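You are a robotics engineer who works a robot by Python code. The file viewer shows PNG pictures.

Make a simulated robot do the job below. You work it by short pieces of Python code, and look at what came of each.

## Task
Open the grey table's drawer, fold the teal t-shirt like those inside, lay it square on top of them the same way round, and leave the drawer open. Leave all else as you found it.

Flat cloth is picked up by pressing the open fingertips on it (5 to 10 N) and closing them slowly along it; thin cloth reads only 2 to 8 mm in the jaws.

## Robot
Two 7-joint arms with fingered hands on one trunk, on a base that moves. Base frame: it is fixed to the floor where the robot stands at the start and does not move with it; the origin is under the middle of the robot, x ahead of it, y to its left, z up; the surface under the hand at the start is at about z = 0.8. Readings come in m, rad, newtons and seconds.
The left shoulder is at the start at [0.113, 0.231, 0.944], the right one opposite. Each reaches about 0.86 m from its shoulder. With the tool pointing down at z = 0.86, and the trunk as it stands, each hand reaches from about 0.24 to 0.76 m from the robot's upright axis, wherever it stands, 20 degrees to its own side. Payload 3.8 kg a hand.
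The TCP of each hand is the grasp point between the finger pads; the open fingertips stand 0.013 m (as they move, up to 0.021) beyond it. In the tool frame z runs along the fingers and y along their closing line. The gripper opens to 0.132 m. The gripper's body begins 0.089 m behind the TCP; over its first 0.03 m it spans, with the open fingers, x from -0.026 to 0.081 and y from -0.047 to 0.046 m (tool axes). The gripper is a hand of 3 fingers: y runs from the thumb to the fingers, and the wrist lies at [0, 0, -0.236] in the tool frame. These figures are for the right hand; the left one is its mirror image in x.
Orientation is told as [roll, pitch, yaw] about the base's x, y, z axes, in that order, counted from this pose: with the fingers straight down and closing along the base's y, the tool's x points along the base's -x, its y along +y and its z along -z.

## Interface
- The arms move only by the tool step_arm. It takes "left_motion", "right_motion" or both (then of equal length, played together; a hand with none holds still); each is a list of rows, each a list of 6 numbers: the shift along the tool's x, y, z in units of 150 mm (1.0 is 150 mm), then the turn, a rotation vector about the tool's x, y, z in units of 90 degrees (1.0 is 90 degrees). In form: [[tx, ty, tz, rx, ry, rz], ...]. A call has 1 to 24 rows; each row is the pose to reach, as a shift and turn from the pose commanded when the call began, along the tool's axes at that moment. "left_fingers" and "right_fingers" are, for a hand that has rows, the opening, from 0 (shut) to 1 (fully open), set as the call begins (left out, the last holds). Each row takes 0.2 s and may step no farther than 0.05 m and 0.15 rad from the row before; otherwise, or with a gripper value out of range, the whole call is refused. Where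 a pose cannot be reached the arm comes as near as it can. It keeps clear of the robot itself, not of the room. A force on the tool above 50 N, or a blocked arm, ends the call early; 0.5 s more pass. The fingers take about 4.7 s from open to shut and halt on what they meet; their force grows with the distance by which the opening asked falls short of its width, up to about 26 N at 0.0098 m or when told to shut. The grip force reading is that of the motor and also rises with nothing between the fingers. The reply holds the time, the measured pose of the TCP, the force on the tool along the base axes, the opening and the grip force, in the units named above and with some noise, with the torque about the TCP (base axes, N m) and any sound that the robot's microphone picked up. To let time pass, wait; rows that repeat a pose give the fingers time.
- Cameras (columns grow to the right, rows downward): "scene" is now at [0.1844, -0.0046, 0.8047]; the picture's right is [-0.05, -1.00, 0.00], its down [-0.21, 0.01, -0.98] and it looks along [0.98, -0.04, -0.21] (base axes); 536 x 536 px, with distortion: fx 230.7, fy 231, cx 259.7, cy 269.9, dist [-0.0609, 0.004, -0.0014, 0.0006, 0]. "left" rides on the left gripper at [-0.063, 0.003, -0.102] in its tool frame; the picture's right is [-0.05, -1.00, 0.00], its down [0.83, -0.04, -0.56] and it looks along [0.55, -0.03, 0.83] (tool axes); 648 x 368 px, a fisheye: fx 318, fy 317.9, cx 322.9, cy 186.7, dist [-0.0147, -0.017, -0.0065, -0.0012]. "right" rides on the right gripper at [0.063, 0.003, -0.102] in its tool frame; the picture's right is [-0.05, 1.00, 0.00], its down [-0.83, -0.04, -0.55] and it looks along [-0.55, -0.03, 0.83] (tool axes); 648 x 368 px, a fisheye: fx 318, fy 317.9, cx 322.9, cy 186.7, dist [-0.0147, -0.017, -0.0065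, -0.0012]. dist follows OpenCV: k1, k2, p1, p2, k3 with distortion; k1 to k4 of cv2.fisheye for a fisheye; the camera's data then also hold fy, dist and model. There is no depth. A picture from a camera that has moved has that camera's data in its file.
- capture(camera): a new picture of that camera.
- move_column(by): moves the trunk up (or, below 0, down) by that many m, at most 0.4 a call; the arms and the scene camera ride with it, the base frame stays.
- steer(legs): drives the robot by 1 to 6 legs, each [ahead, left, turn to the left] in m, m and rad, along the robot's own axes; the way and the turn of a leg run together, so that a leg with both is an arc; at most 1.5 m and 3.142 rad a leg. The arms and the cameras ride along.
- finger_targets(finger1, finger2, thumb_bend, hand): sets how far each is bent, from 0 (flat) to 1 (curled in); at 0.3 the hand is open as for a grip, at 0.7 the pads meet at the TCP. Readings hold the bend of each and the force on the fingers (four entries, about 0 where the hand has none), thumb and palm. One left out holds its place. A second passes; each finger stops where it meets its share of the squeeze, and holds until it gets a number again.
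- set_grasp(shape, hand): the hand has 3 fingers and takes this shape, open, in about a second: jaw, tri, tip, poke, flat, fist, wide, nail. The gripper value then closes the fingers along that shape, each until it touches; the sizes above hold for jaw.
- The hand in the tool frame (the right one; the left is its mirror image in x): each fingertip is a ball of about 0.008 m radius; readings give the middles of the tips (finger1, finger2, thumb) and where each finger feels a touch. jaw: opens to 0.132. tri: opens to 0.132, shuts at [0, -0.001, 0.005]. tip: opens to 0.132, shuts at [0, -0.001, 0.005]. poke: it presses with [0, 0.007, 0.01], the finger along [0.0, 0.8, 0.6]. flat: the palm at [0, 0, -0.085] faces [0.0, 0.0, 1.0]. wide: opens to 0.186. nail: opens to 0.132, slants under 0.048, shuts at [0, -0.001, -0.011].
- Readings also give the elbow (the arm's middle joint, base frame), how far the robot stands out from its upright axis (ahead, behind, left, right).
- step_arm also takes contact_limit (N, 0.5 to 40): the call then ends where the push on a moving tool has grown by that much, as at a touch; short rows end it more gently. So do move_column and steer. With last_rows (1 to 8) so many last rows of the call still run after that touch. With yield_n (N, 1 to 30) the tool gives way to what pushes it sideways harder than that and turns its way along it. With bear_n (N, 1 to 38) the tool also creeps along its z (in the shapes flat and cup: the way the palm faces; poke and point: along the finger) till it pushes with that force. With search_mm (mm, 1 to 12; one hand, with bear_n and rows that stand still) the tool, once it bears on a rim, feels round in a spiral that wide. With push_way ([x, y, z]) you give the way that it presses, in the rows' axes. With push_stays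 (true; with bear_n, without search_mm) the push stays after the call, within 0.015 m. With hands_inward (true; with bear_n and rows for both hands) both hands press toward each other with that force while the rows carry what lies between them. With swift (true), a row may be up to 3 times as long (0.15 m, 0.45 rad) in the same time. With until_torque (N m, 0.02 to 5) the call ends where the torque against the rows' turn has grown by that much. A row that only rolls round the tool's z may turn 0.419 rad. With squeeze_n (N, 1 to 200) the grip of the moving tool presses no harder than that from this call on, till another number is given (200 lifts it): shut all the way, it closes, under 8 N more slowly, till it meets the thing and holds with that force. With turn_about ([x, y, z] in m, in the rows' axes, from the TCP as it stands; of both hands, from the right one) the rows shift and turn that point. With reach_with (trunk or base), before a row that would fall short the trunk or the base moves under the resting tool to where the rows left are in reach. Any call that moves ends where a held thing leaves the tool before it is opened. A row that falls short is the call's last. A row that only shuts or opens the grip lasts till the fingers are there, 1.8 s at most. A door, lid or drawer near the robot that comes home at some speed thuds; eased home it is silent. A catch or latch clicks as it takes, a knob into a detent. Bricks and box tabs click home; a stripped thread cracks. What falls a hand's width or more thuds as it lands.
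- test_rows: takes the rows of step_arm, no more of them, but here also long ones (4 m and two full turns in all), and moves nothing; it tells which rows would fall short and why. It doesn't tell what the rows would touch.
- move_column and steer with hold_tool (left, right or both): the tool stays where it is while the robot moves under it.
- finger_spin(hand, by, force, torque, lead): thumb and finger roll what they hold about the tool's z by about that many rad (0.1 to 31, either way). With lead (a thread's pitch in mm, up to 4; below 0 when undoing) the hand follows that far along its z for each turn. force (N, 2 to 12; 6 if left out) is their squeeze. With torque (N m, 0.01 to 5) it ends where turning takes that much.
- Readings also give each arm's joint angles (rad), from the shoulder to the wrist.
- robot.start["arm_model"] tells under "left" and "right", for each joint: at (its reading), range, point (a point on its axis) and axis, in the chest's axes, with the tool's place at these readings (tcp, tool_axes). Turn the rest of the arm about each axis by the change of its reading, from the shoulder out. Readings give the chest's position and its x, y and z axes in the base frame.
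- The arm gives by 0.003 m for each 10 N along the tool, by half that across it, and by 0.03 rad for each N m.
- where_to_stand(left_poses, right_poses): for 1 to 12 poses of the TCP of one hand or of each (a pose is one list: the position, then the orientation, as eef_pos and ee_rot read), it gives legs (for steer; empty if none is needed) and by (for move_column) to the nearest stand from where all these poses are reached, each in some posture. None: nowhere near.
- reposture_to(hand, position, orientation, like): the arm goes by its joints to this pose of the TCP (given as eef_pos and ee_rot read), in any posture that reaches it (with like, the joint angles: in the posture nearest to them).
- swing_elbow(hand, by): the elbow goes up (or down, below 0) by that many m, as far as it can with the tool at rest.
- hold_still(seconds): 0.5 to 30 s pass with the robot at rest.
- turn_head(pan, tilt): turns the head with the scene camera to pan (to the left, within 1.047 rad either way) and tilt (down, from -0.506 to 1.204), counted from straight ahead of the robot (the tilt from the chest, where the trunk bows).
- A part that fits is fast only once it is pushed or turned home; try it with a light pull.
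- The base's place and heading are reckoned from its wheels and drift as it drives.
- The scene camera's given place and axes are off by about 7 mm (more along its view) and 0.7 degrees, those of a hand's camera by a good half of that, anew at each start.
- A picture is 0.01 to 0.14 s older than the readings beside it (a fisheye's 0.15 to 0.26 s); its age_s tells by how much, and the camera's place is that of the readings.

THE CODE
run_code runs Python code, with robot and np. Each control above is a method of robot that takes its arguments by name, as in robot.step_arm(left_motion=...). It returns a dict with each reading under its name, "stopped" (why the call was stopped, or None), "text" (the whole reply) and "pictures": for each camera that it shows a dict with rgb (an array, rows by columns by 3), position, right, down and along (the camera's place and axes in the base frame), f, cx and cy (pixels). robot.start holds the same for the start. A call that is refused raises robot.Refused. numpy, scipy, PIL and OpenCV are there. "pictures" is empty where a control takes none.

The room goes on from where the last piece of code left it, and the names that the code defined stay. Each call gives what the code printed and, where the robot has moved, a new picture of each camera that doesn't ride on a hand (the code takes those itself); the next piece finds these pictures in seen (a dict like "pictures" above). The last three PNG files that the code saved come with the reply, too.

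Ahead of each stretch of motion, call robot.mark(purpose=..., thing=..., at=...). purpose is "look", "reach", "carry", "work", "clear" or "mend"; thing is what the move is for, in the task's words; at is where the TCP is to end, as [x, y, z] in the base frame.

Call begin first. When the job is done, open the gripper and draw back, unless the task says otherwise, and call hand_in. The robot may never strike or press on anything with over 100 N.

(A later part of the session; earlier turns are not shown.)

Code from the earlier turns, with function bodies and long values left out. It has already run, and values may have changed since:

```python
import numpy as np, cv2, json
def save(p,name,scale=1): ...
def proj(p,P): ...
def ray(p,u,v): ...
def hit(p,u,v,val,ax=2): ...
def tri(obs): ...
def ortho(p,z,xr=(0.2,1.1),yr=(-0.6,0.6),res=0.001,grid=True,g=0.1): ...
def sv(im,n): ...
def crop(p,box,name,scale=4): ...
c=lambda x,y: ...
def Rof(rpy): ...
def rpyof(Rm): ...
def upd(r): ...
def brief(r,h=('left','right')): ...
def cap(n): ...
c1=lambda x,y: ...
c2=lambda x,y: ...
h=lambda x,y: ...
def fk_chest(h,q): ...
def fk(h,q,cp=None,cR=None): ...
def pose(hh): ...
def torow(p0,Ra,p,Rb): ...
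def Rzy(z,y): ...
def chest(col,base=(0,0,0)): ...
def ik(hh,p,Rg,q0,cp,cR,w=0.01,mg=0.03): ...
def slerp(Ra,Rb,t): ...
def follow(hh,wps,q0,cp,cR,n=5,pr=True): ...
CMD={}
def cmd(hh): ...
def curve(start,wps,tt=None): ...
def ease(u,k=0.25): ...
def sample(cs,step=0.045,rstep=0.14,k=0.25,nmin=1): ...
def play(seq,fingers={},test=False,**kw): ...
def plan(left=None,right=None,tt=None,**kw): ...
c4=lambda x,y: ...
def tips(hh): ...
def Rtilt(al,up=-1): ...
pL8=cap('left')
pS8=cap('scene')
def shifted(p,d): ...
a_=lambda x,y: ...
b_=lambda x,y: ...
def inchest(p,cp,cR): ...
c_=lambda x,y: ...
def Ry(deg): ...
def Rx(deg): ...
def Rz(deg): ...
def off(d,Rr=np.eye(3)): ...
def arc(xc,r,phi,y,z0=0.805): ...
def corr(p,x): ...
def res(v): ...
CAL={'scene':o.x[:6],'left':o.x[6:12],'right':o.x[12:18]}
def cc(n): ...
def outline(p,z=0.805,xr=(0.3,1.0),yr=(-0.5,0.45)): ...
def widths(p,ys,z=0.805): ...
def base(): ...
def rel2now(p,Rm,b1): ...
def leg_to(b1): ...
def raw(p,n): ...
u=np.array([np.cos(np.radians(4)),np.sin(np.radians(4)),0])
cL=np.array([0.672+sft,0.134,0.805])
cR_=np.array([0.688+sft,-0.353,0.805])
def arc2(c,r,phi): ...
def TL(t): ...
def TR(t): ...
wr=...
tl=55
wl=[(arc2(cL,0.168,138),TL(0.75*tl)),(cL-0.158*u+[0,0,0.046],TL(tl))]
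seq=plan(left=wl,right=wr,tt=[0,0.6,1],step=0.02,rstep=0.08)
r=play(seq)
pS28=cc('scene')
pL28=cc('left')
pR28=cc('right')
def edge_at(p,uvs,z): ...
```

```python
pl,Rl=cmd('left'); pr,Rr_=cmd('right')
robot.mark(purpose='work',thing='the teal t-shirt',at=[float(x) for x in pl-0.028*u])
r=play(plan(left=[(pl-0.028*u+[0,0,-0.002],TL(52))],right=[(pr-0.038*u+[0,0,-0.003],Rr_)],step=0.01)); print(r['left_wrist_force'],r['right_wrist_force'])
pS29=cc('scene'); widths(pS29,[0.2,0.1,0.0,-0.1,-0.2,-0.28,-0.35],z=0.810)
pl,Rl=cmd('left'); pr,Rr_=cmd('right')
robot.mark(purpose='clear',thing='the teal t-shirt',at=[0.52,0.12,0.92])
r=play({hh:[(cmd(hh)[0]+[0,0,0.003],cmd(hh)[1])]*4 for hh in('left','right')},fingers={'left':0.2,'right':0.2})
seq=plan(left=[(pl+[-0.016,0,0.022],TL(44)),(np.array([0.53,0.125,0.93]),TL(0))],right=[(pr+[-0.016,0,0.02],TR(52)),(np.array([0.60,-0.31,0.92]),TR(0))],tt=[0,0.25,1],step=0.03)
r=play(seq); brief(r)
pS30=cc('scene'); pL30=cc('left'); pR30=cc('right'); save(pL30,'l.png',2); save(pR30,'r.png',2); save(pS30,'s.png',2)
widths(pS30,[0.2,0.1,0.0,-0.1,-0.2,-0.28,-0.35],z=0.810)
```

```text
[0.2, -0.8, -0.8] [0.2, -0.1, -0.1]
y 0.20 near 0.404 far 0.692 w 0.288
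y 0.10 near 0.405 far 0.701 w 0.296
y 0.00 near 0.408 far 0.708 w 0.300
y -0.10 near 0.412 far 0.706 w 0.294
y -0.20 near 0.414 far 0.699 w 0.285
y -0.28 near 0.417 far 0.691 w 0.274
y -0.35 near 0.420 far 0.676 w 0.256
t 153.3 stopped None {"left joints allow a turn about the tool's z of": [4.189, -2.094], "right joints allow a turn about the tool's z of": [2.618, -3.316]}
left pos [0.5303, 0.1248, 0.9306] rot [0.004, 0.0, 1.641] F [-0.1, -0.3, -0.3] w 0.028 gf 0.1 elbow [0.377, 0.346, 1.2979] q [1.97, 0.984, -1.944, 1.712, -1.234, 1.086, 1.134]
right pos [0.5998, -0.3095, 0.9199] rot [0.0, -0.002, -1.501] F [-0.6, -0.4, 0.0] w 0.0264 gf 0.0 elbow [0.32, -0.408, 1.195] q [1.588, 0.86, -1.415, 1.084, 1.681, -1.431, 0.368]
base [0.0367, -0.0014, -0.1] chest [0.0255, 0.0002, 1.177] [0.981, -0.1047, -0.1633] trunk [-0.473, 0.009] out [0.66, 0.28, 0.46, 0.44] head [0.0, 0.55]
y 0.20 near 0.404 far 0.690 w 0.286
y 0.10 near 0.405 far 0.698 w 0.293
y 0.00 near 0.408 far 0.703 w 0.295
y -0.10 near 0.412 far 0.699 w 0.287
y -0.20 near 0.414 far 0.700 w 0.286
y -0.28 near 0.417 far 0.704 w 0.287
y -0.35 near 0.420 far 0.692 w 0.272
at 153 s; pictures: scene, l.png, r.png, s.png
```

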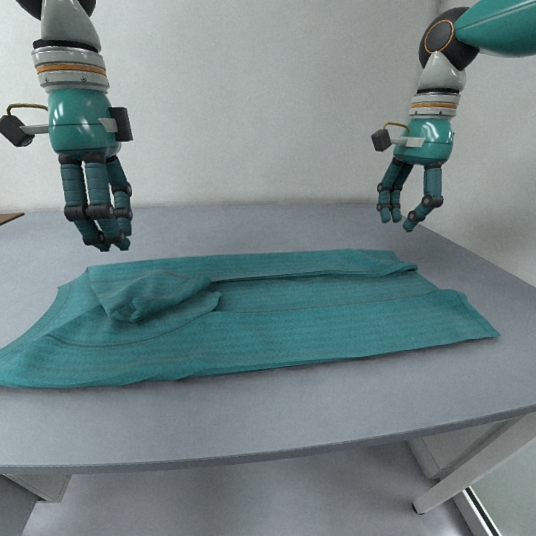

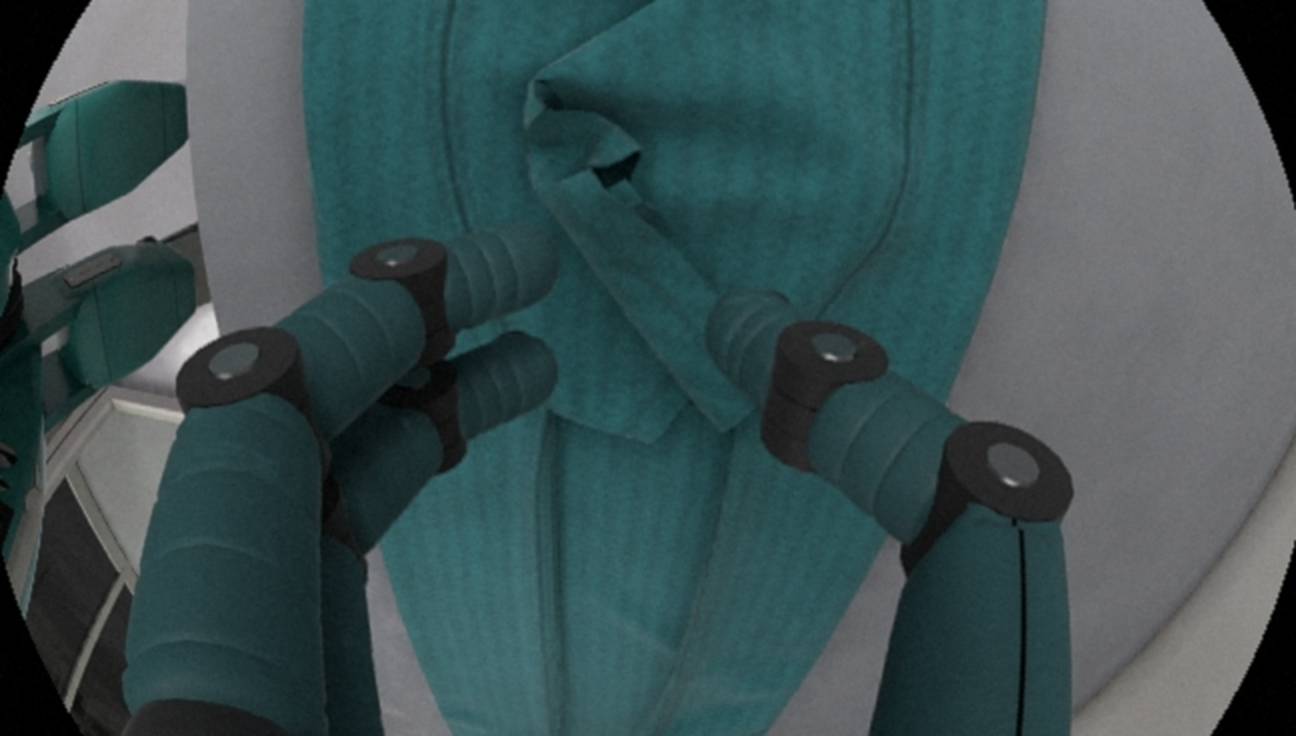

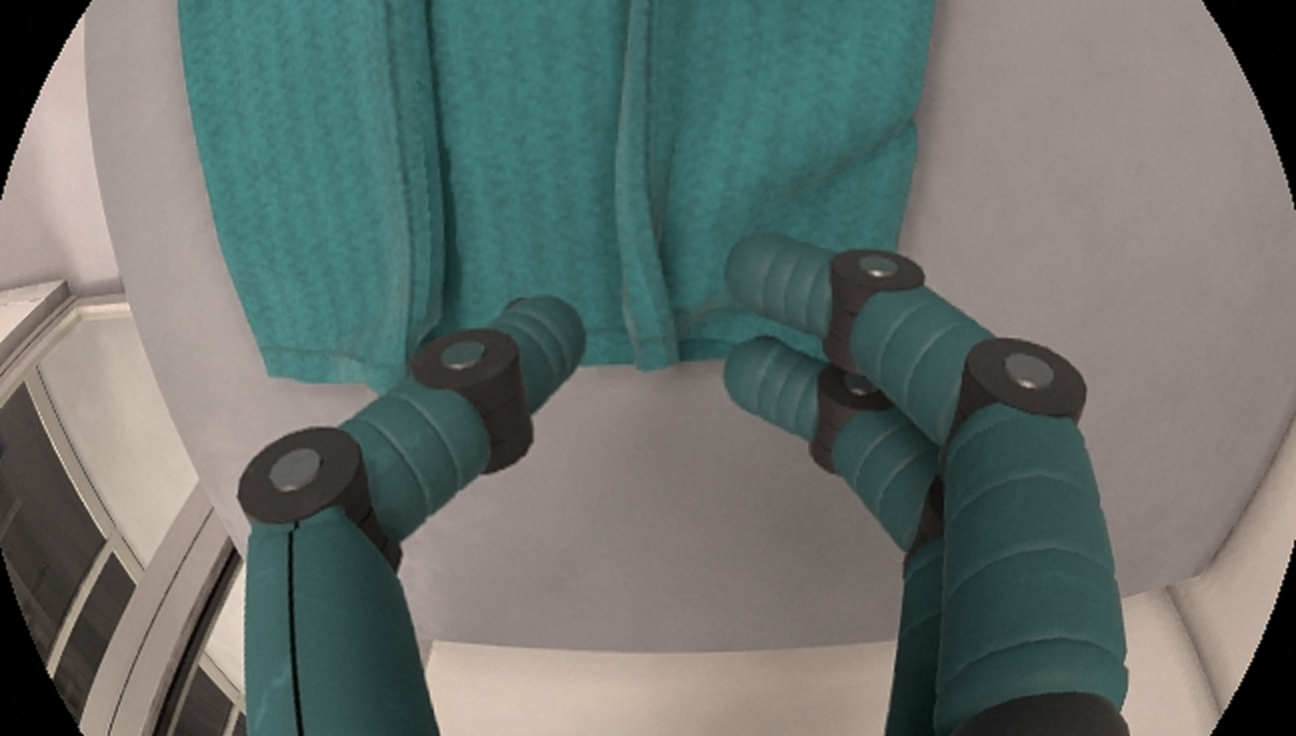

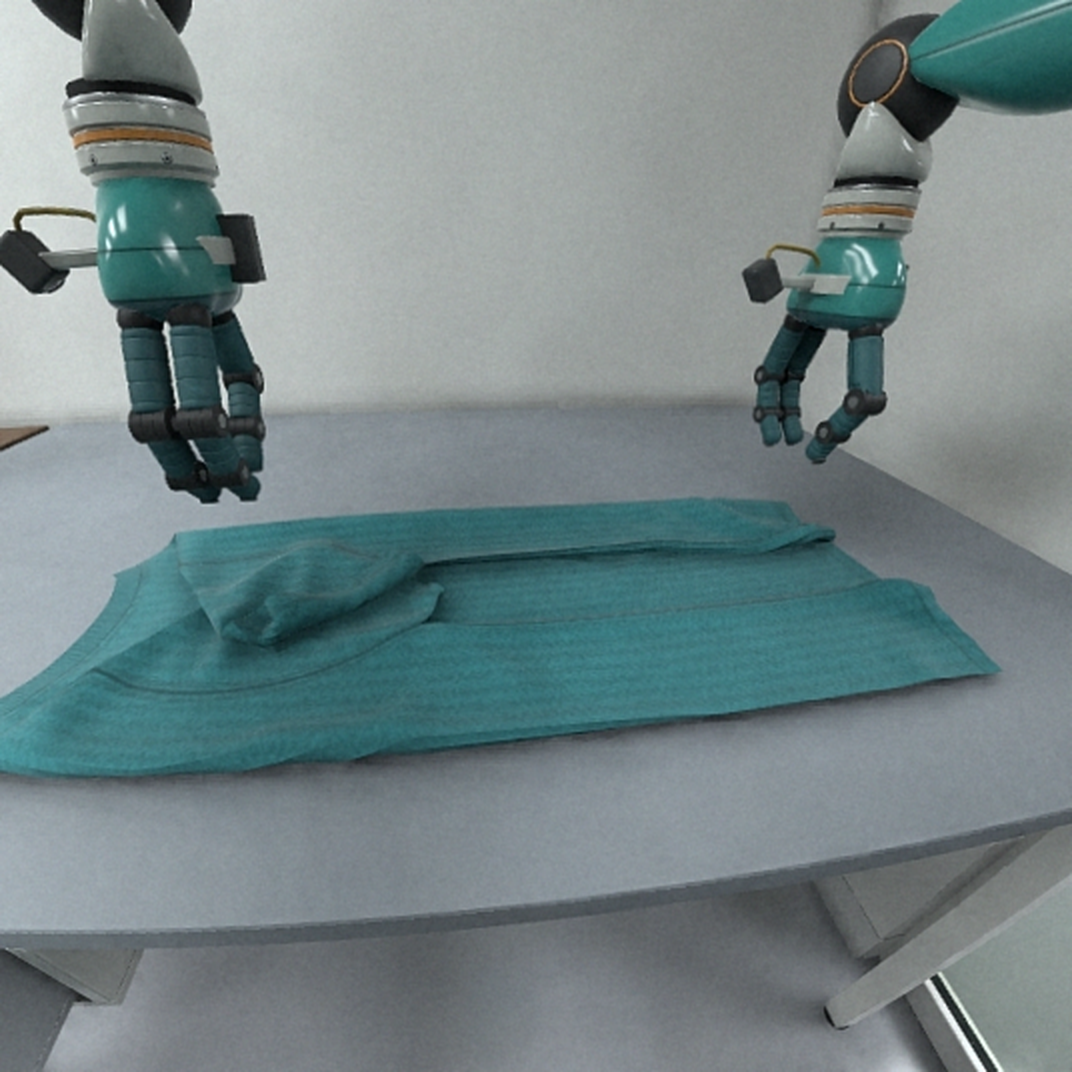

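```python
a=ortho(pL30,0.812,xr=(0.36,0.76),yr=(-0.1,0.22),res=0.0005,g=0.05); b=ortho(pR30,0.808,xr=(0.36,0.76),yr=(-0.45,-0.2),res=0.0005,g=0.05)
sv(np.hstack([a[:800],b[:800]]),'o.png'); sv(ortho(pS30,0.81,xr=(0.3,0.85),yr=(-0.5,0.45),res=0.001,g=0.05),'o2.png')
print(tri([(pL30,*h(530,185)),(pS30,*h(272,645))]),tri([(pL30,*h(528,85)),(pS30,*h(222,636))]),tri([(pL30,*h(727,430)),(pS30,*h(424,562))]))
crop(pS30,(80,240,240,350),'c.png',6)
```

```text
(array([0.49344854, 0.11797123, 0.81970197]), [array([-1.3, -2. ]), array([ 1.2, -0.7])]) (array([0.49354016, 0.15230758, 0.82851104]), [array([0.8, 1.3]), array([-0.7,  0.3])]) (array([0.58139011, 0.02036088, 0.82185773]), [array([0.6, 1.2]), array([-0.4,  0.5])])
at 153 s; pictures: o.png, o2.png, c.png
```

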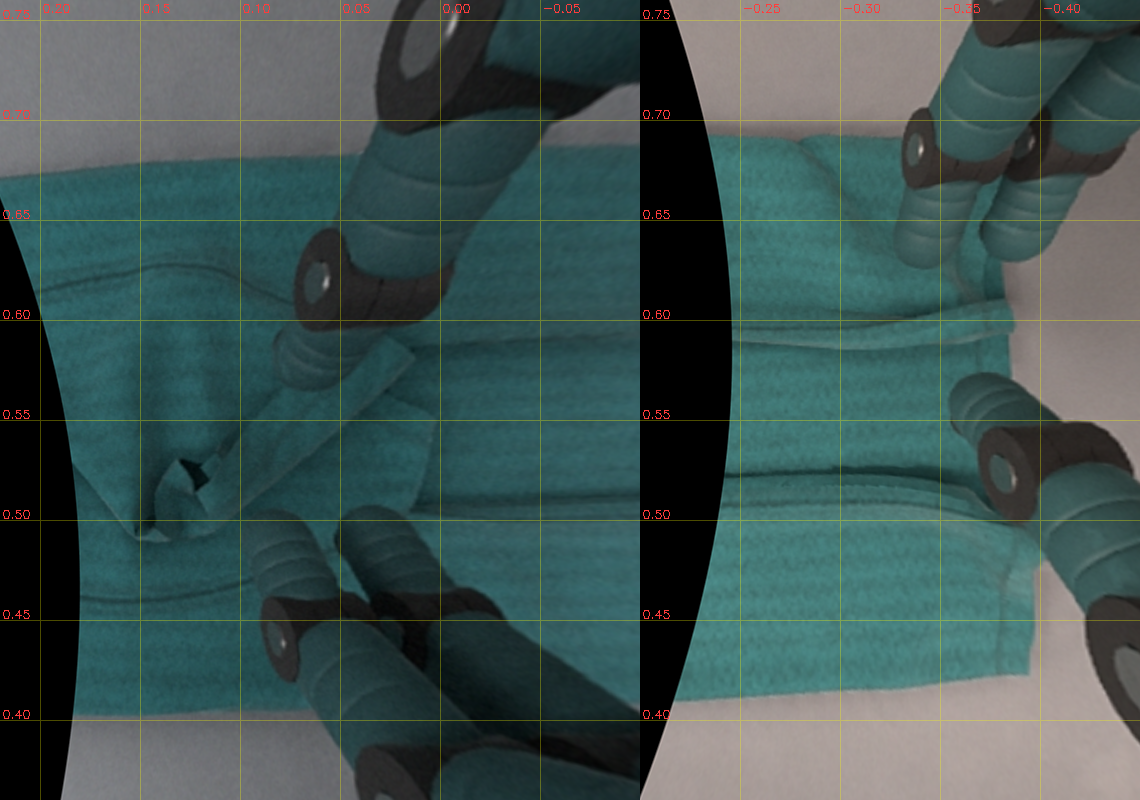

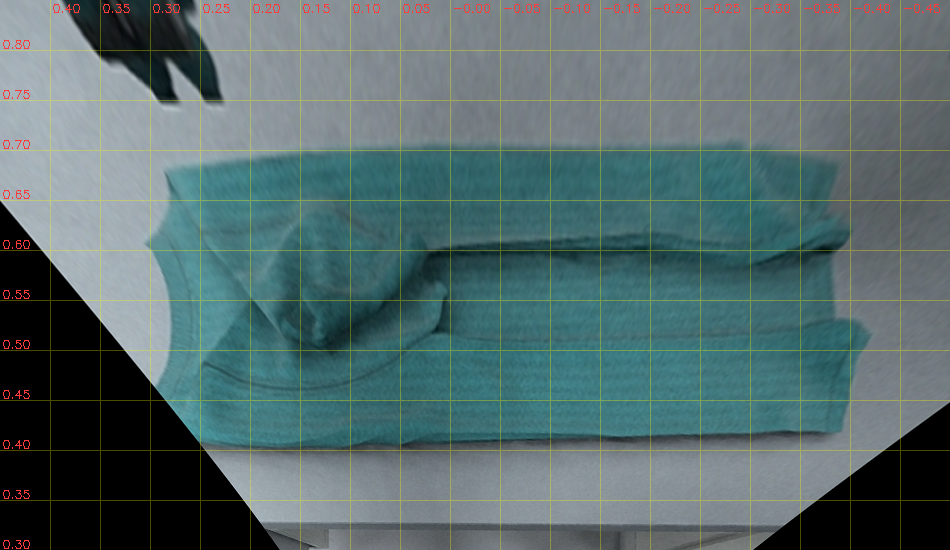

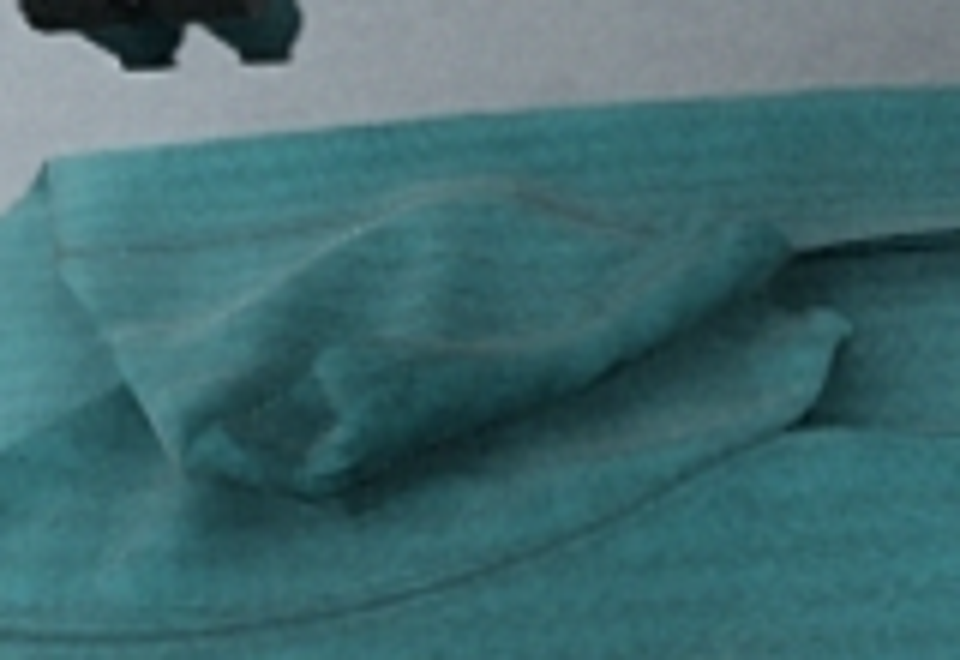

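```python
R30=Rof([0,0,np.radians(28)])
robot.mark(purpose='work',thing='the teal t-shirt',at=[0.488,0.074,0.83])
r=play(plan(left=[(np.array([0.582,0.102,0.872]),R30)],step=0.03),fingers={'left':0.49}); print(r['left_grip_width'])
seq=plan(left=[(np.array([0.580,0.100,0.8305]),R30),(np.array([0.53,0.086,0.8295]),R30),(np.array([0.478,0.073,0.8305]),R30),(np.array([0.465,0.07,0.875]),R30)],step=0.013,k=0.12)
r=play(seq); brief(r,['left'])
pS31=cc('scene'); pL31=cc('left'); save(pL31,'l.png',2); save(pS31,'s.png',2)
widths(pS31,[0.2,0.1,0.0,-0.1,-0.2,-0.28,-0.35],z=0.810)
```

```text
0.064
t 160.8 stopped None {"left joints allow a turn about the tool's z of": [3.316, -2.967]}
left pos [0.4652, 0.0703, 0.8759] rot [-0.002, -0.002, 0.491] F [0.2, -0.3, -0.5] w 0.064 gf 0.0 elbow [0.397, 0.3191, 1.264] q [1.868, 0.871, -1.88, 1.888, -1.457, 1.025, 0.339]
base [0.0367, -0.0014, -0.1] chest [0.0258, 0.0, 1.1767] [0.9807, -0.1047, -0.1651] trunk [-0.473, 0.009] out [0.66, 0.28, 0.43, 0.44] head [0.0, 0.55]
y 0.20 near 0.404 far 1.000 w 0.596
y 0.10 near 0.404 far 0.882 w 0.478
y 0.00 near 0.408 far 0.701 w 0.293
y -0.10 near 0.412 far 0.700 w 0.288
y -0.20 near 0.414 far 0.700 w 0.286
y -0.28 near 0.417 far 0.704 w 0.287
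y -0.35 near 0.419 far 0.692 w 0.273
at 161 s; pictures: scene, l.png, s.png
```

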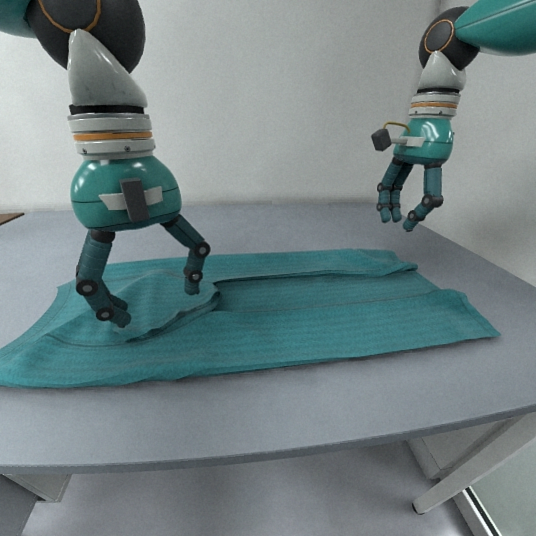

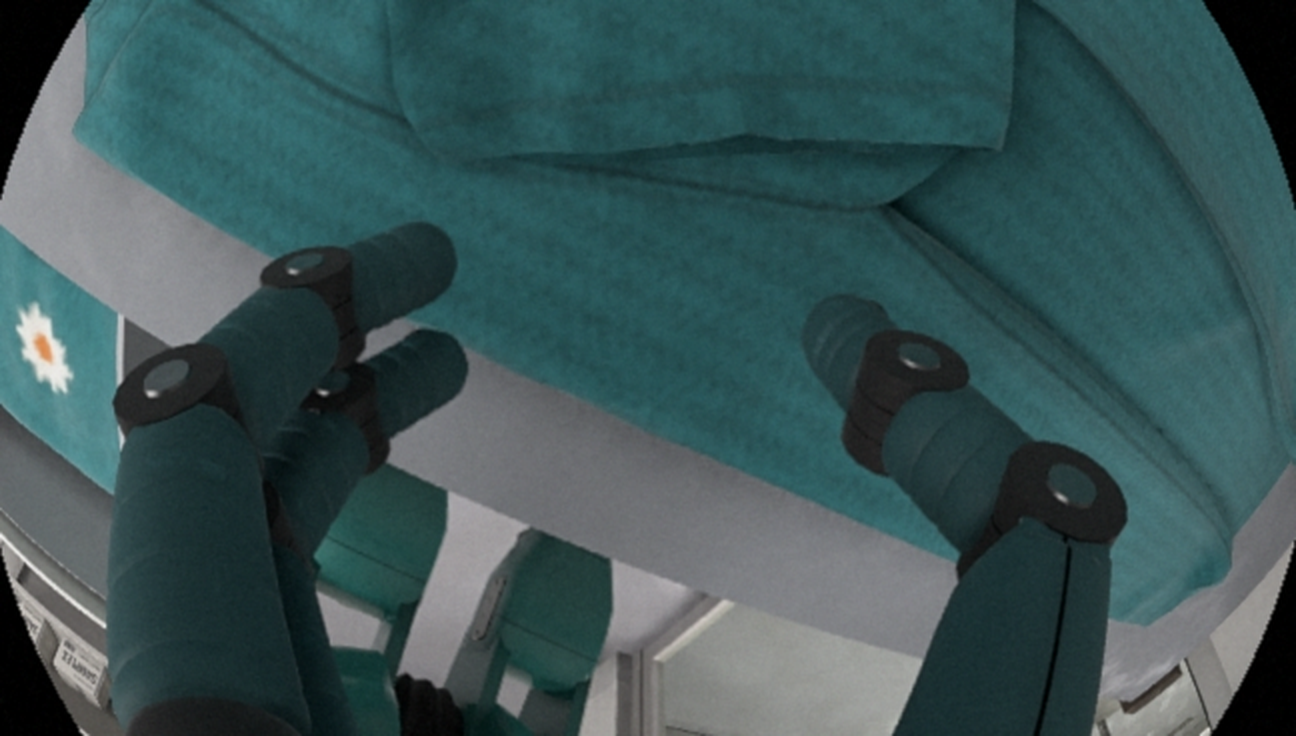

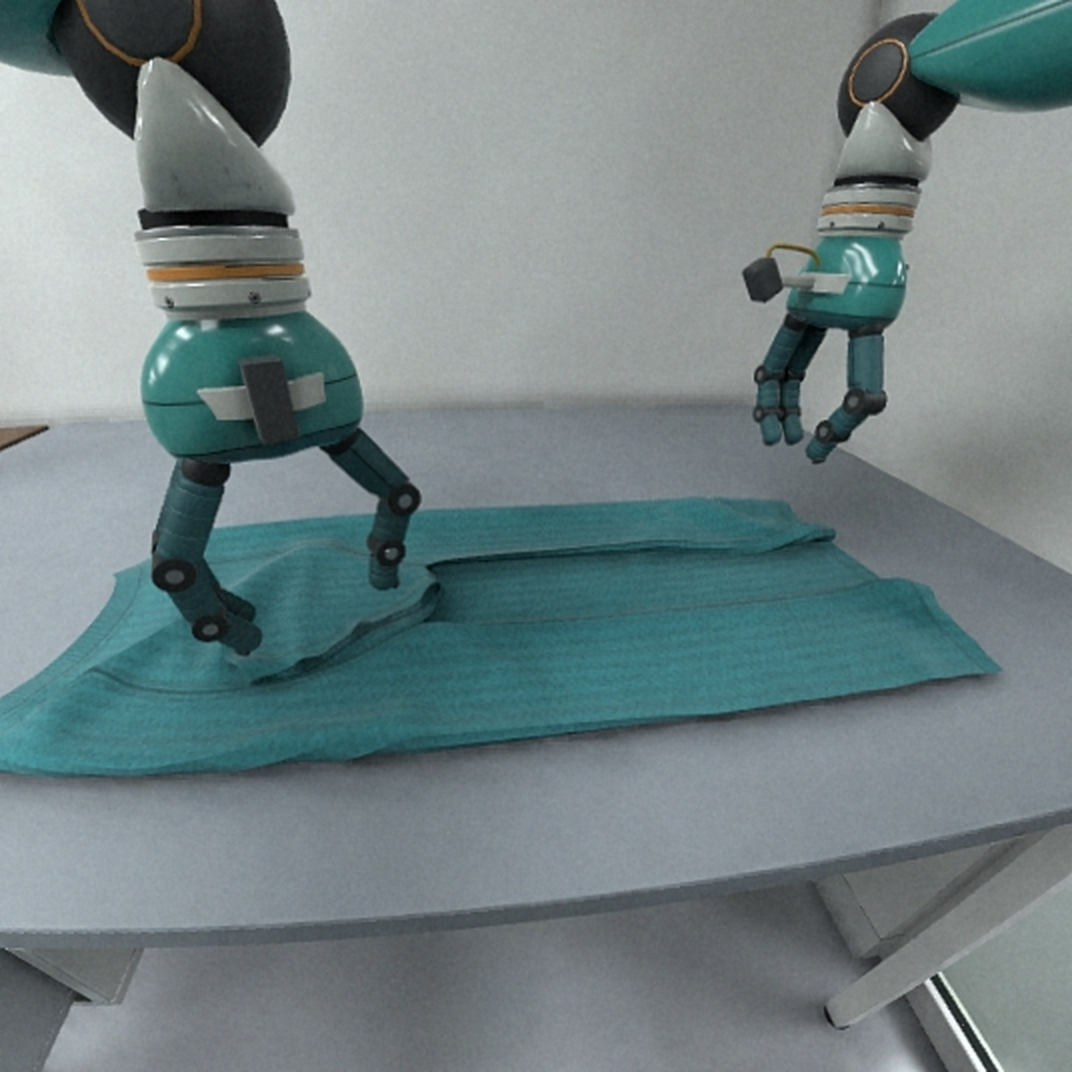

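```python
def segd(a,b,c,d):
    t=np.linspace(0,1,9)[:,None]; A=a+(b-a)*t; B=c+(d-c)*t
    return np.linalg.norm(A[:,None]-B[None],axis=2).min()
def caps(hh,q,cp,cRm):
    p,Rm,P=fk(hh,q,cp,cRm); sg=-1 if hh=='left' else 1
    hb=p-0.11*Rm[:,2]
    return [(P[1],P[3],0.055),(P[3],P[5],0.05),(P[5],hb,0.048),(hb,p-0.03*Rm[:,2],0.045),(hb-0.055*sg*Rm[:,0],hb+0.075*sg*Rm[:,0],0.02)]
def body(cp,cRm):
    f=lambda v:cp+cRm@np.array(v)
    return [(f([0.165,0,-0.07]),f([0.165,0,-0.07]),0.08),(f([0.02,0.05,0.05]),f([0.01,0.04,-0.2]),0.145),(f([0.02,-0.05,0.05]),f([0.01,-0.04,-0.2]),0.145)]
def clear(qL,qR,cp,cRm):
    A=caps('left',qL,cp,cRm); B=caps('right',qR,cp,cRm); Bd=body(cp,cRm)
    aa=min(segd(a[0],a[1],b[0],b[1])-a[2]-b[2] for a in A for b in B)
    ab=min(segd(a[0],a[1],b[0],b[1])-a[2]-b[2] for a in A[1:]+B[1:] for b in Bd)
    return aa,ab
qL0=np.array([1.5,0.7,-1.4,1.3,-1.6,1.35,-0.5]); qR0=np.array([1.4,1.1,-1.5,1.9,1.4,-1.2,-0.3])
def chk(b,pL,RL,pR,RR,col=0.25,qs=None,pr=True):
    cp,cRm=chest(col,b); qs=qs or (qL0,qR0)
    qL,e1,r1=ik('left',np.array(pL,float),RL,qs[0],cp,cRm); qR,e2,r2=ik('right',np.array(pR,float),RR,qs[1],cp,cRm)
    aa,ab=clear(qL,qR,cp,cRm); el=fk('right',qR,cp,cRm)[2][3]
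    if pr: print(np.round(b,2),np.round(pL,2),'err %.3f/%.2f %.3f/%.2f'%(e1,r1,e2,r2),'arm %.3f body %.3f'%(aa,ab),'elR y %.2f'%el[1],np.round(qL,1),np.round(qR,1))
    return qL,qR
Ry0=Rof([0,0,0.05])
for b in[(0.2,-0.03,-0.6),(0.2,-0.06,-0.5),(0.19,-0.09,-0.45),(0.2,-0.1,-0.35)]:
    for y,z in[(-0.36,0.815),(-0.3,0.95),(-0.22,1.02)]:
        chk(b,[0.657,y+0.01,z],Ry0,[0.457,y,z],Ry0)
print()
for b in[(0.1,0.09,0.0),(0.1,0.09,-0.15),(0.06,0.09,0.0),(0.1,0.09,0.15)]:
    for y,z in[(-0.05,1.02),(0.05,1.02),(0.17,0.93),(0.25,0.83)]:
        chk(b,[0.642,y,z],Ry0,[0.442,y,z],Ry0)
```

```text
[ 0.2  -0.03 -0.6 ] [ 0.66 -0.35  0.82] err 0.000/0.00 0.000/0.00 arm 0.050 body 0.156 elR y -0.53 [ 1.6  0.3 -1.4  0.8 -1.6  1.3 -0. ] [ 1.5  0.9 -1.6  1.9  1.4 -1.2 -0.8]
[ 0.2  -0.03 -0.6 ] [ 0.66 -0.29  0.95] err 0.000/0.00 0.000/0.00 arm 0.050 body 0.104 elR y -0.52 [ 1.7  0.6 -1.4  1.3 -1.5  1.5  0.1] [ 1.7  0.9 -1.4  2.1  1.6 -1.4 -0.7]
[ 0.2  -0.03 -0.6 ] [ 0.66 -0.21  1.02] err 0.000/0.00 0.000/0.00 arm 0.050 body 0.038 elR y -0.48 [ 1.8  0.9 -1.3  1.6 -1.4  1.6  0.2] [ 1.9  0.7 -1.3  2.1  1.8 -1.5 -0.5]
[ 0.2  -0.06 -0.5 ] [ 0.66 -0.35  0.82] err 0.000/0.00 0.000/0.00 arm 0.050 body 0.137 elR y -0.57 [ 1.6  0.2 -1.4  0.8 -1.6  1.3 -0.1] [ 1.4  1.  -1.6  2.   1.3 -1.2 -0.7]
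[ 0.2  -0.06 -0.5 ] [ 0.66 -0.29  0.95] err 0.000/0.00 0.000/0.00 arm 0.050 body 0.085 elR y -0.55 [ 1.7  0.6 -1.4  1.3 -1.5  1.5  0.1] [ 1.7  0.9 -1.4  2.2  1.6 -1.4 -0.5]
[ 0.2  -0.06 -0.5 ] [ 0.66 -0.21  1.02] err 0.000/0.00 0.000/0.00 arm 0.050 body 0.021 elR y -0.50 [ 1.8  0.8 -1.3  1.6 -1.4  1.6  0.2] [ 1.9  0.7 -1.3  2.1  1.8 -1.5 -0.3]
[ 0.19 -0.09 -0.45] [ 0.66 -0.35  0.82] err 0.000/0.00 0.000/0.00 arm 0.050 body 0.121 elR y -0.59 [ 1.6  0.2 -1.4  0.9 -1.6  1.3 -0.1] [ 1.4  0.9 -1.6  2.1  1.3 -1.2 -0.6]
[ 0.19 -0.09 -0.45] [ 0.66 -0.29  0.95] err 0.000/0.00 0.000/0.00 arm 0.050 body 0.065 elR y -0.57 [ 1.7  0.6 -1.4  1.4 -1.5  1.5  0.1] [ 1.7  0.9 -1.4  2.2  1.6 -1.4 -0.4]
[ 0.19 -0.09 -0.45] [ 0.66 -0.21  1.02] err 0.000/0.00 0.000/0.00 arm 0.050 body 0.007 elR y -0.51 [ 1.8  0.9 -1.3  1.7 -1.4  1.6  0.1] [ 1.9  0.7 -1.3  2.1  1.8 -1.5 -0.2]
[ 0.2  -0.1  -0.35] [ 0.66 -0.35  0.82] err 0.000/0.00 0.000/0.00 arm 0.050 body 0.115 elR y -0.61 [ 1.6  0.1 -1.4  0.8 -1.6  1.3 -0.1] [ 1.4  1.  -1.6  2.2  1.3 -1.2 -0.4]
[ 0.2  -0.1  -0.35] [ 0.66 -0.29  0.95] err 0.000/0.00 0.000/0.00 arm 0.050 body 0.063 elR y -0.58 [ 1.7  0.5 -1.4  1.3 -1.5  1.5  0. ] [ 1.7  1.  -1.4  2.3  1.6 -1.4 -0.3]
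[ 0.2  -0.1  -0.35] [ 0.66 -0.21  1.02] err 0.000/0.00 0.000/0.00 arm 0.050 body 0.001 elR y -0.51 [ 1.8  0.8 -1.3  1.6 -1.4  1.6  0.1] [ 1.9  0.8 -1.3  2.2  1.8 -1.5 -0.1]

[0.1  0.09 0.  ] [ 0.64 -0.05  1.02] err 0.004/0.02 0.000/0.00 arm 0.020 body 0.079 elR y -0.34 [ 2.  -0.1 -1.3  0.2 -1.4  1.6 -0.8] [ 1.8  1.1 -1.3  2.2  1.8 -1.5 -0.2]
[0.1  0.09 0.  ] [0.64 0.05 1.02] err 0.000/0.00 0.000/0.00 arm 0.050 body 0.040 elR y -0.25 [ 1.9  0.3 -1.3  0.9 -1.4  1.6 -0.5] [ 1.9  0.8 -1.3  2.1  1.8 -1.5  0. ]
[0.1  0.09 0.  ] [0.64 0.17 0.93] err 0.000/0.00 0.000/0.00 arm 0.050 body 0.051 elR y -0.13 [ 1.6  0.7 -1.4  1.3 -1.5  1.5 -0.5] [ 1.8  0.4 -1.4  1.8  1.6 -1.4  0.1]
[0.1  0.09 0.  ] [0.64 0.25 0.83] err 0.000/0.00 0.000/0.00 arm 0.043 body 0.067 elR y -0.04 [ 1.5  0.8 -1.4  1.3 -1.6  1.3 -0.7] [ 1.6  0.1 -1.5  1.4  1.4 -1.4  0. ]
[ 0.1   0.09 -0.15] [ 0.64 -0.05  1.02] err 0.000/0.00 0.000/0.00 arm 0.050 body 0.082 elR y -0.34 [ 1.9  0.2 -1.3  0.7 -1.5  1.6 -0.5] [ 1.8  1.  -1.3  2.1  1.8 -1.5 -0.3]
[ 0.1   0.09 -0.15] [0.64 0.05 1.02] err 0.000/0.00 0.000/0.00 arm 0.050 body 0.036 elR y -0.25 [ 1.8  0.6 -1.3  1.2 -1.4  1.6 -0.4] [ 1.9  0.7 -1.3  1.9  1.8 -1.5 -0.1]
[ 0.1   0.09 -0.15] [0.64 0.17 0.93] err 0.000/0.00 0.000/0.00 arm 0.050 body 0.064 elR y -0.13 [ 1.6  0.9 -1.4  1.5 -1.5  1.5 -0.4] [ 1.8  0.2 -1.4  1.6  1.6 -1.4 -0. ]
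[ 0.1   0.09 -0.15] [0.64 0.25 0.83] err 0.000/0.00 0.000/0.00 arm 0.050 body 0.044 elR y -0.04 [ 1.4  1.  -1.4  1.5 -1.6  1.3 -0.6] [ 1.7 -0.1 -1.5  1.2  1.4 -1.4 -0.1]
[0.06 0.09 0.  ] [ 0.64 -0.05  1.02] err 0.018/0.11 0.000/0.00 arm 0.014 body 0.086 elR y -0.33 [ 2.  -0.1 -1.3  0.2 -1.5  1.5 -0.8] [ 1.8  1.1 -1.3  2.1  1.8 -1.5 -0.3]
[0.06 0.09 0.  ] [0.64 0.05 1.02] err 0.000/0.00 0.000/0.00 arm 0.020 body 0.076 elR y -0.25 [ 1.9  0.2 -1.3  0.5 -1.5  1.6 -0.8] [ 1.8  0.8 -1.3  1.9  1.8 -1.5 -0.1]
[0.06 0.09 0.  ] [0.64 0.17 0.93] err 0.000/0.00 0.000/0.00 arm 0.032 body 0.085 elR y -0.13 [ 1.7  0.6 -1.4  1.  -1.5  1.5 -0.7] [ 1.8  0.4 -1.4  1.6  1.6 -1.4 -0. ]
[0.06 0.09 0.  ] [0.64 0.25 0.83] err 0.000/0.00 0.000/0.00 arm 0.021 body 0.081 elR y -0.04 [ 1.5  0.7 -1.4  1.1 -1.6  1.3 -0.8] [ 1.6  0.1 -1.5  1.2  1.5 -1.4 -0.1]
[0.1  0.09 0.15] [ 0.64 -0.05  1.02] err 0.017/0.10 0.000/0.00 arm 0.015 body 0.057 elR y -0.35 [ 2.1 -0.2 -1.4  0.2 -1.3  1.5 -0.8] [ 1.7  1.3 -1.3  2.4  1.8 -1.5 -0.1]
[0.1  0.09 0.15] [0.64 0.05 1.02] err 0.000/0.00 0.000/0.00 arm 0.025 body 0.049 elR y -0.25 [ 1.9  0.1 -1.3  0.6 -1.5  1.6 -0.8] [ 1.8  1.  -1.3  2.2  1.8 -1.5  0.1]
[0.1  0.09 0.15] [0.64 0.17 0.93] err 0.000/0.00 0.000/0.00 arm 0.035 body 0.042 elR y -0.12 [ 1.7  0.4 -1.4  1.1 -1.5  1.5 -0.7] [ 1.7  0.5 -1.4  1.9  1.6 -1.4  0.2]
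[0.1  0.09 0.15] [0.64 0.25 0.83] err 0.000/0.00 0.000/0.00 arm 0.023 body 0.084 elR y -0.04 [ 1.5  0.5 -1.4  1.1 -1.6  1.3 -0.8] [ 1.6  0.2 -1.5  1.5  1.4 -1.4  0.2]
at 161 s; pictures: none, as the robot has not moved
```

```python
L8=corr(pL8,CAL['left']); S8=corr(pS8,CAL['scene'])
print('front right inner top',tri([(L8,*h(797,578)),(S8,*h(283,1070))]))
for z in(0.75,0.76,0.77):
    print(z,'right rim',np.round(hit(L8,*h(955,5),z),3),np.round(hit(L8,*h(797,578),z),3),'S',np.round(hit(S8,*h(645,632),z),3),np.round(hit(S8,*h(283,1070),z),3),'left rim',np.round(hit(L8,*h(255,5),z),3),'S',np.round(hit(S8,*h(420,553),z),3),np.round(hit(S8,*h(25,730),z),3))
print('now',np.round(hit(pL31,*h(121,316),0.76),3),np.round(hit(pL31,*h(119,400),0.76),3),'daisy',np.round(hit(pL31,*h(42,347),0.655),3),np.round(hit(L8,*h(578,289),0.655),3),np.round(hit(S8,*h(346,777),0.655),3))
print('daisy tri',tri([(L8,*h(578,289)),(S8,*h(346,777))]))
for n,uv in dict(nearhem=(270,377),nearflap=(385,392),mid=(610,365),farflap=(660,368),mid2=(720,358)).items(): print(n,np.round(hit(pR30,*h(*uv),0.807),3))
for n,uv in dict(nearhem=(1000,672),farhem=(787,502),colF=(114,574),shF=(176,534)).items(): print(n,np.round(hit(pS30,*h(*uv),0.806),3))
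print('shN',np.round(hit(pL31,*h(72,132),0.806),3))
```

```text
front right inner top (array([-0.10206228,  0.28327672,  0.76082107]), [array([ 5.1, -4.1]), array([-11.4,  -1.4])])
0.75 right rim [0.313 0.281 0.75 ] [-0.125  0.284  0.75 ] S [0.365 0.274 0.75 ] [-0.096  0.279  0.75 ] left rim [0.292 0.664 0.75 ] S [0.375 0.659 0.75 ] [-0.118  0.673  0.75 ]
0.76 right rim [0.312 0.286 0.76 ] [-0.113  0.289  0.76 ] S [0.35 0.27 0.76] [-0.096  0.274  0.76 ] left rim [0.291 0.658 0.76 ] S [0.359 0.643 0.76 ] [-0.118  0.656  0.76 ]
0.77 right rim [0.311 0.291 0.77 ] [-0.101  0.294  0.77 ] S [0.335 0.266 0.77 ] [-0.096  0.27   0.77 ] left rim [0.291 0.651 0.77 ] S [0.344 0.626 0.77 ] [-0.117  0.639  0.77 ]
now [0.288 0.271 0.76 ] [0.224 0.273 0.76 ] daisy [0.074 0.478 0.655] [0.077 0.475 0.655] [0.074 0.474 0.655]
daisy tri (array([0.07531204, 0.47560783, 0.65250338]), [array([-0.2,  0.1]), array([0.2, 0. ])])
nearhem [ 0.423 -0.395  0.807]
nearflap [ 0.484 -0.402  0.807]
mid [ 0.583 -0.385  0.807]
farflap [ 0.604 -0.386  0.807]
mid2 [ 0.627 -0.381  0.807]
nearhem [ 0.42  -0.394  0.806]
farhem [ 0.692 -0.395  0.806]
colF [0.613 0.31  0.806]
shF [0.684 0.288 0.806]
shN [0.405 0.278 0.806]
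at 161 s; pictures: none, as the robot has not moved
```

```python
bA=np.array([0.17,-0.045,-0.52])
Ry0=Rof([0,0,0.055])
chk(bA,[0.655,-0.358,0.815],Ry0,[0.459,-0.372,0.815],Ry0)
tL=rel2now([0.650,-0.350,0.885],Ry0,bA); tR=rel2now([0.455,-0.365,0.885],Ry0,bA); print(tL[0],tR[0],leg_to(bA))
seq=plan(left=[tL],right=[tR],step=0.035); play(seq,test=True)
```

```text
[ 0.17 -0.04 -0.52] [ 0.66 -0.36  0.82] err 0.000/0.00 0.000/0.00 arm 0.047 body 0.102 elR y -0.55 [ 1.6  0.  -1.4  0.4 -1.6  1.3 -0.3] [ 1.5  0.9 -1.6  1.9  1.4 -1.2 -0.8]
[ 0.59934963 -0.08416711  0.885     ] [ 0.42741369 -0.17737673  0.885     ] [0.1412827623865809, -0.0008637620762804255, -0.42000000000000004]
19 rows; ['every row is in reach']
at 161 s; pictures: scene
```

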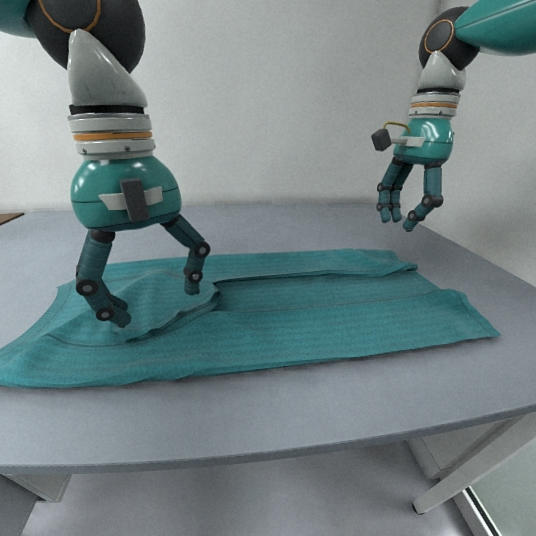

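```python
bA=np.array([0.19,-0.05,-0.53])
chk(bA,[0.655,-0.358,0.815],Ry0,[0.459,-0.372,0.815],Ry0)
tL=rel2now([0.650,-0.350,0.885],Ry0,bA); tR=rel2now([0.455,-0.365,0.885],Ry0,bA)
seq=plan(left=[tL],right=[tR],step=0.035)
robot.mark(purpose='reach',thing='the teal t-shirt',at=[0.65,-0.35,0.885])
r=play(seq,fingers={'left':0.40,'right':0.40}); brief(r)
if not r['stopped']:
    r=upd(robot.steer(legs=[leg_to(bA)])); CMD.clear(); brief(r)
pS32=cc('scene'); pL32=cc('left'); pR32=cc('right'); save(pL32,'l.png',2); save(pR32,'r.png',2)
a=ortho(pL32,0.807,xr=(0.38,0.73),yr=(-0.47,-0.22),res=0.0005,g=0.05); b=ortho(pR32,0.807,xr=(0.38,0.73),yr=(-0.47,-0.22),res=0.0005,g=0.05)
sv(np.hstack([a,b]),'o.png')
```

```text
[ 0.19 -0.05 -0.53] [ 0.66 -0.36  0.82] err 0.000/0.00 0.000/0.00 arm 0.047 body 0.135 elR y -0.56 [ 1.6  0.2 -1.4  0.7 -1.6  1.3 -0.1] [ 1.5  0.9 -1.6  2.   1.4 -1.2 -0.8]
t 164.9 stopped None {"left joints allow a turn about the tool's z of": [2.967, -3.142], "right joints allow a turn about the tool's z of": [3.84, -2.094]}
left pos [0.5799, -0.0818, 0.8857] rot [-0.002, -0.002, 0.491] F [-0.2, -0.1, -0.4] w 0.0524 gf 0.0 elbow [0.4083, 0.1491, 1.2038] q [1.82, 0.312, -1.73, 0.932, -1.229, 1.257, -0.052]
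right pos [0.4085, -0.1769, 0.8851] rot [0.0, 0.0, 0.485] F [-0.4, -0.4, -0.2] w 0.0528 gf 0.0 elbow [0.296, -0.4439, 1.195] q [1.553, 0.993, -1.471, 2.039, 1.496, -1.328, -0.782]
base [0.0367, -0.0014, -0.1] chest [0.0263, -0.0003, 1.1761] [0.9803, -0.1046, -0.1677] trunk [-0.473, 0.009] out [0.63, 0.28, 0.31, 0.48] head [0.0, 0.55]
t 166.9 stopped None {}
left pos [0.6459, -0.3539, 0.8856] rot [-0.002, -0.002, 0.052] F [0.3, -0.3, -0.5] w 0.0524 gf 0.1 elbow [0.5882, -0.072, 1.204] q [1.82, 0.312, -1.73, 0.934, -1.229, 1.257, -0.051]
right pos [0.4507, -0.3678, 0.8847] rot [0.0, 0.002, 0.047] F [-0.6, 0.0, 0.2] w 0.0528 gf 0.1 elbow [0.2349, -0.5619, 1.1949] q [1.553, 0.993, -1.471, 2.037, 1.496, -1.328, -0.782]
base [0.1877, -0.0512, -0.543] chest [0.1791, -0.0458, 1.1761] [0.8439, -0.5094, -0.1683] trunk [-0.472, 0.009] out [0.63, 0.28, 0.31, 0.48] head [0.0, 0.55]
at 167 s; pictures: scene, l.png, r.png, o.png
```

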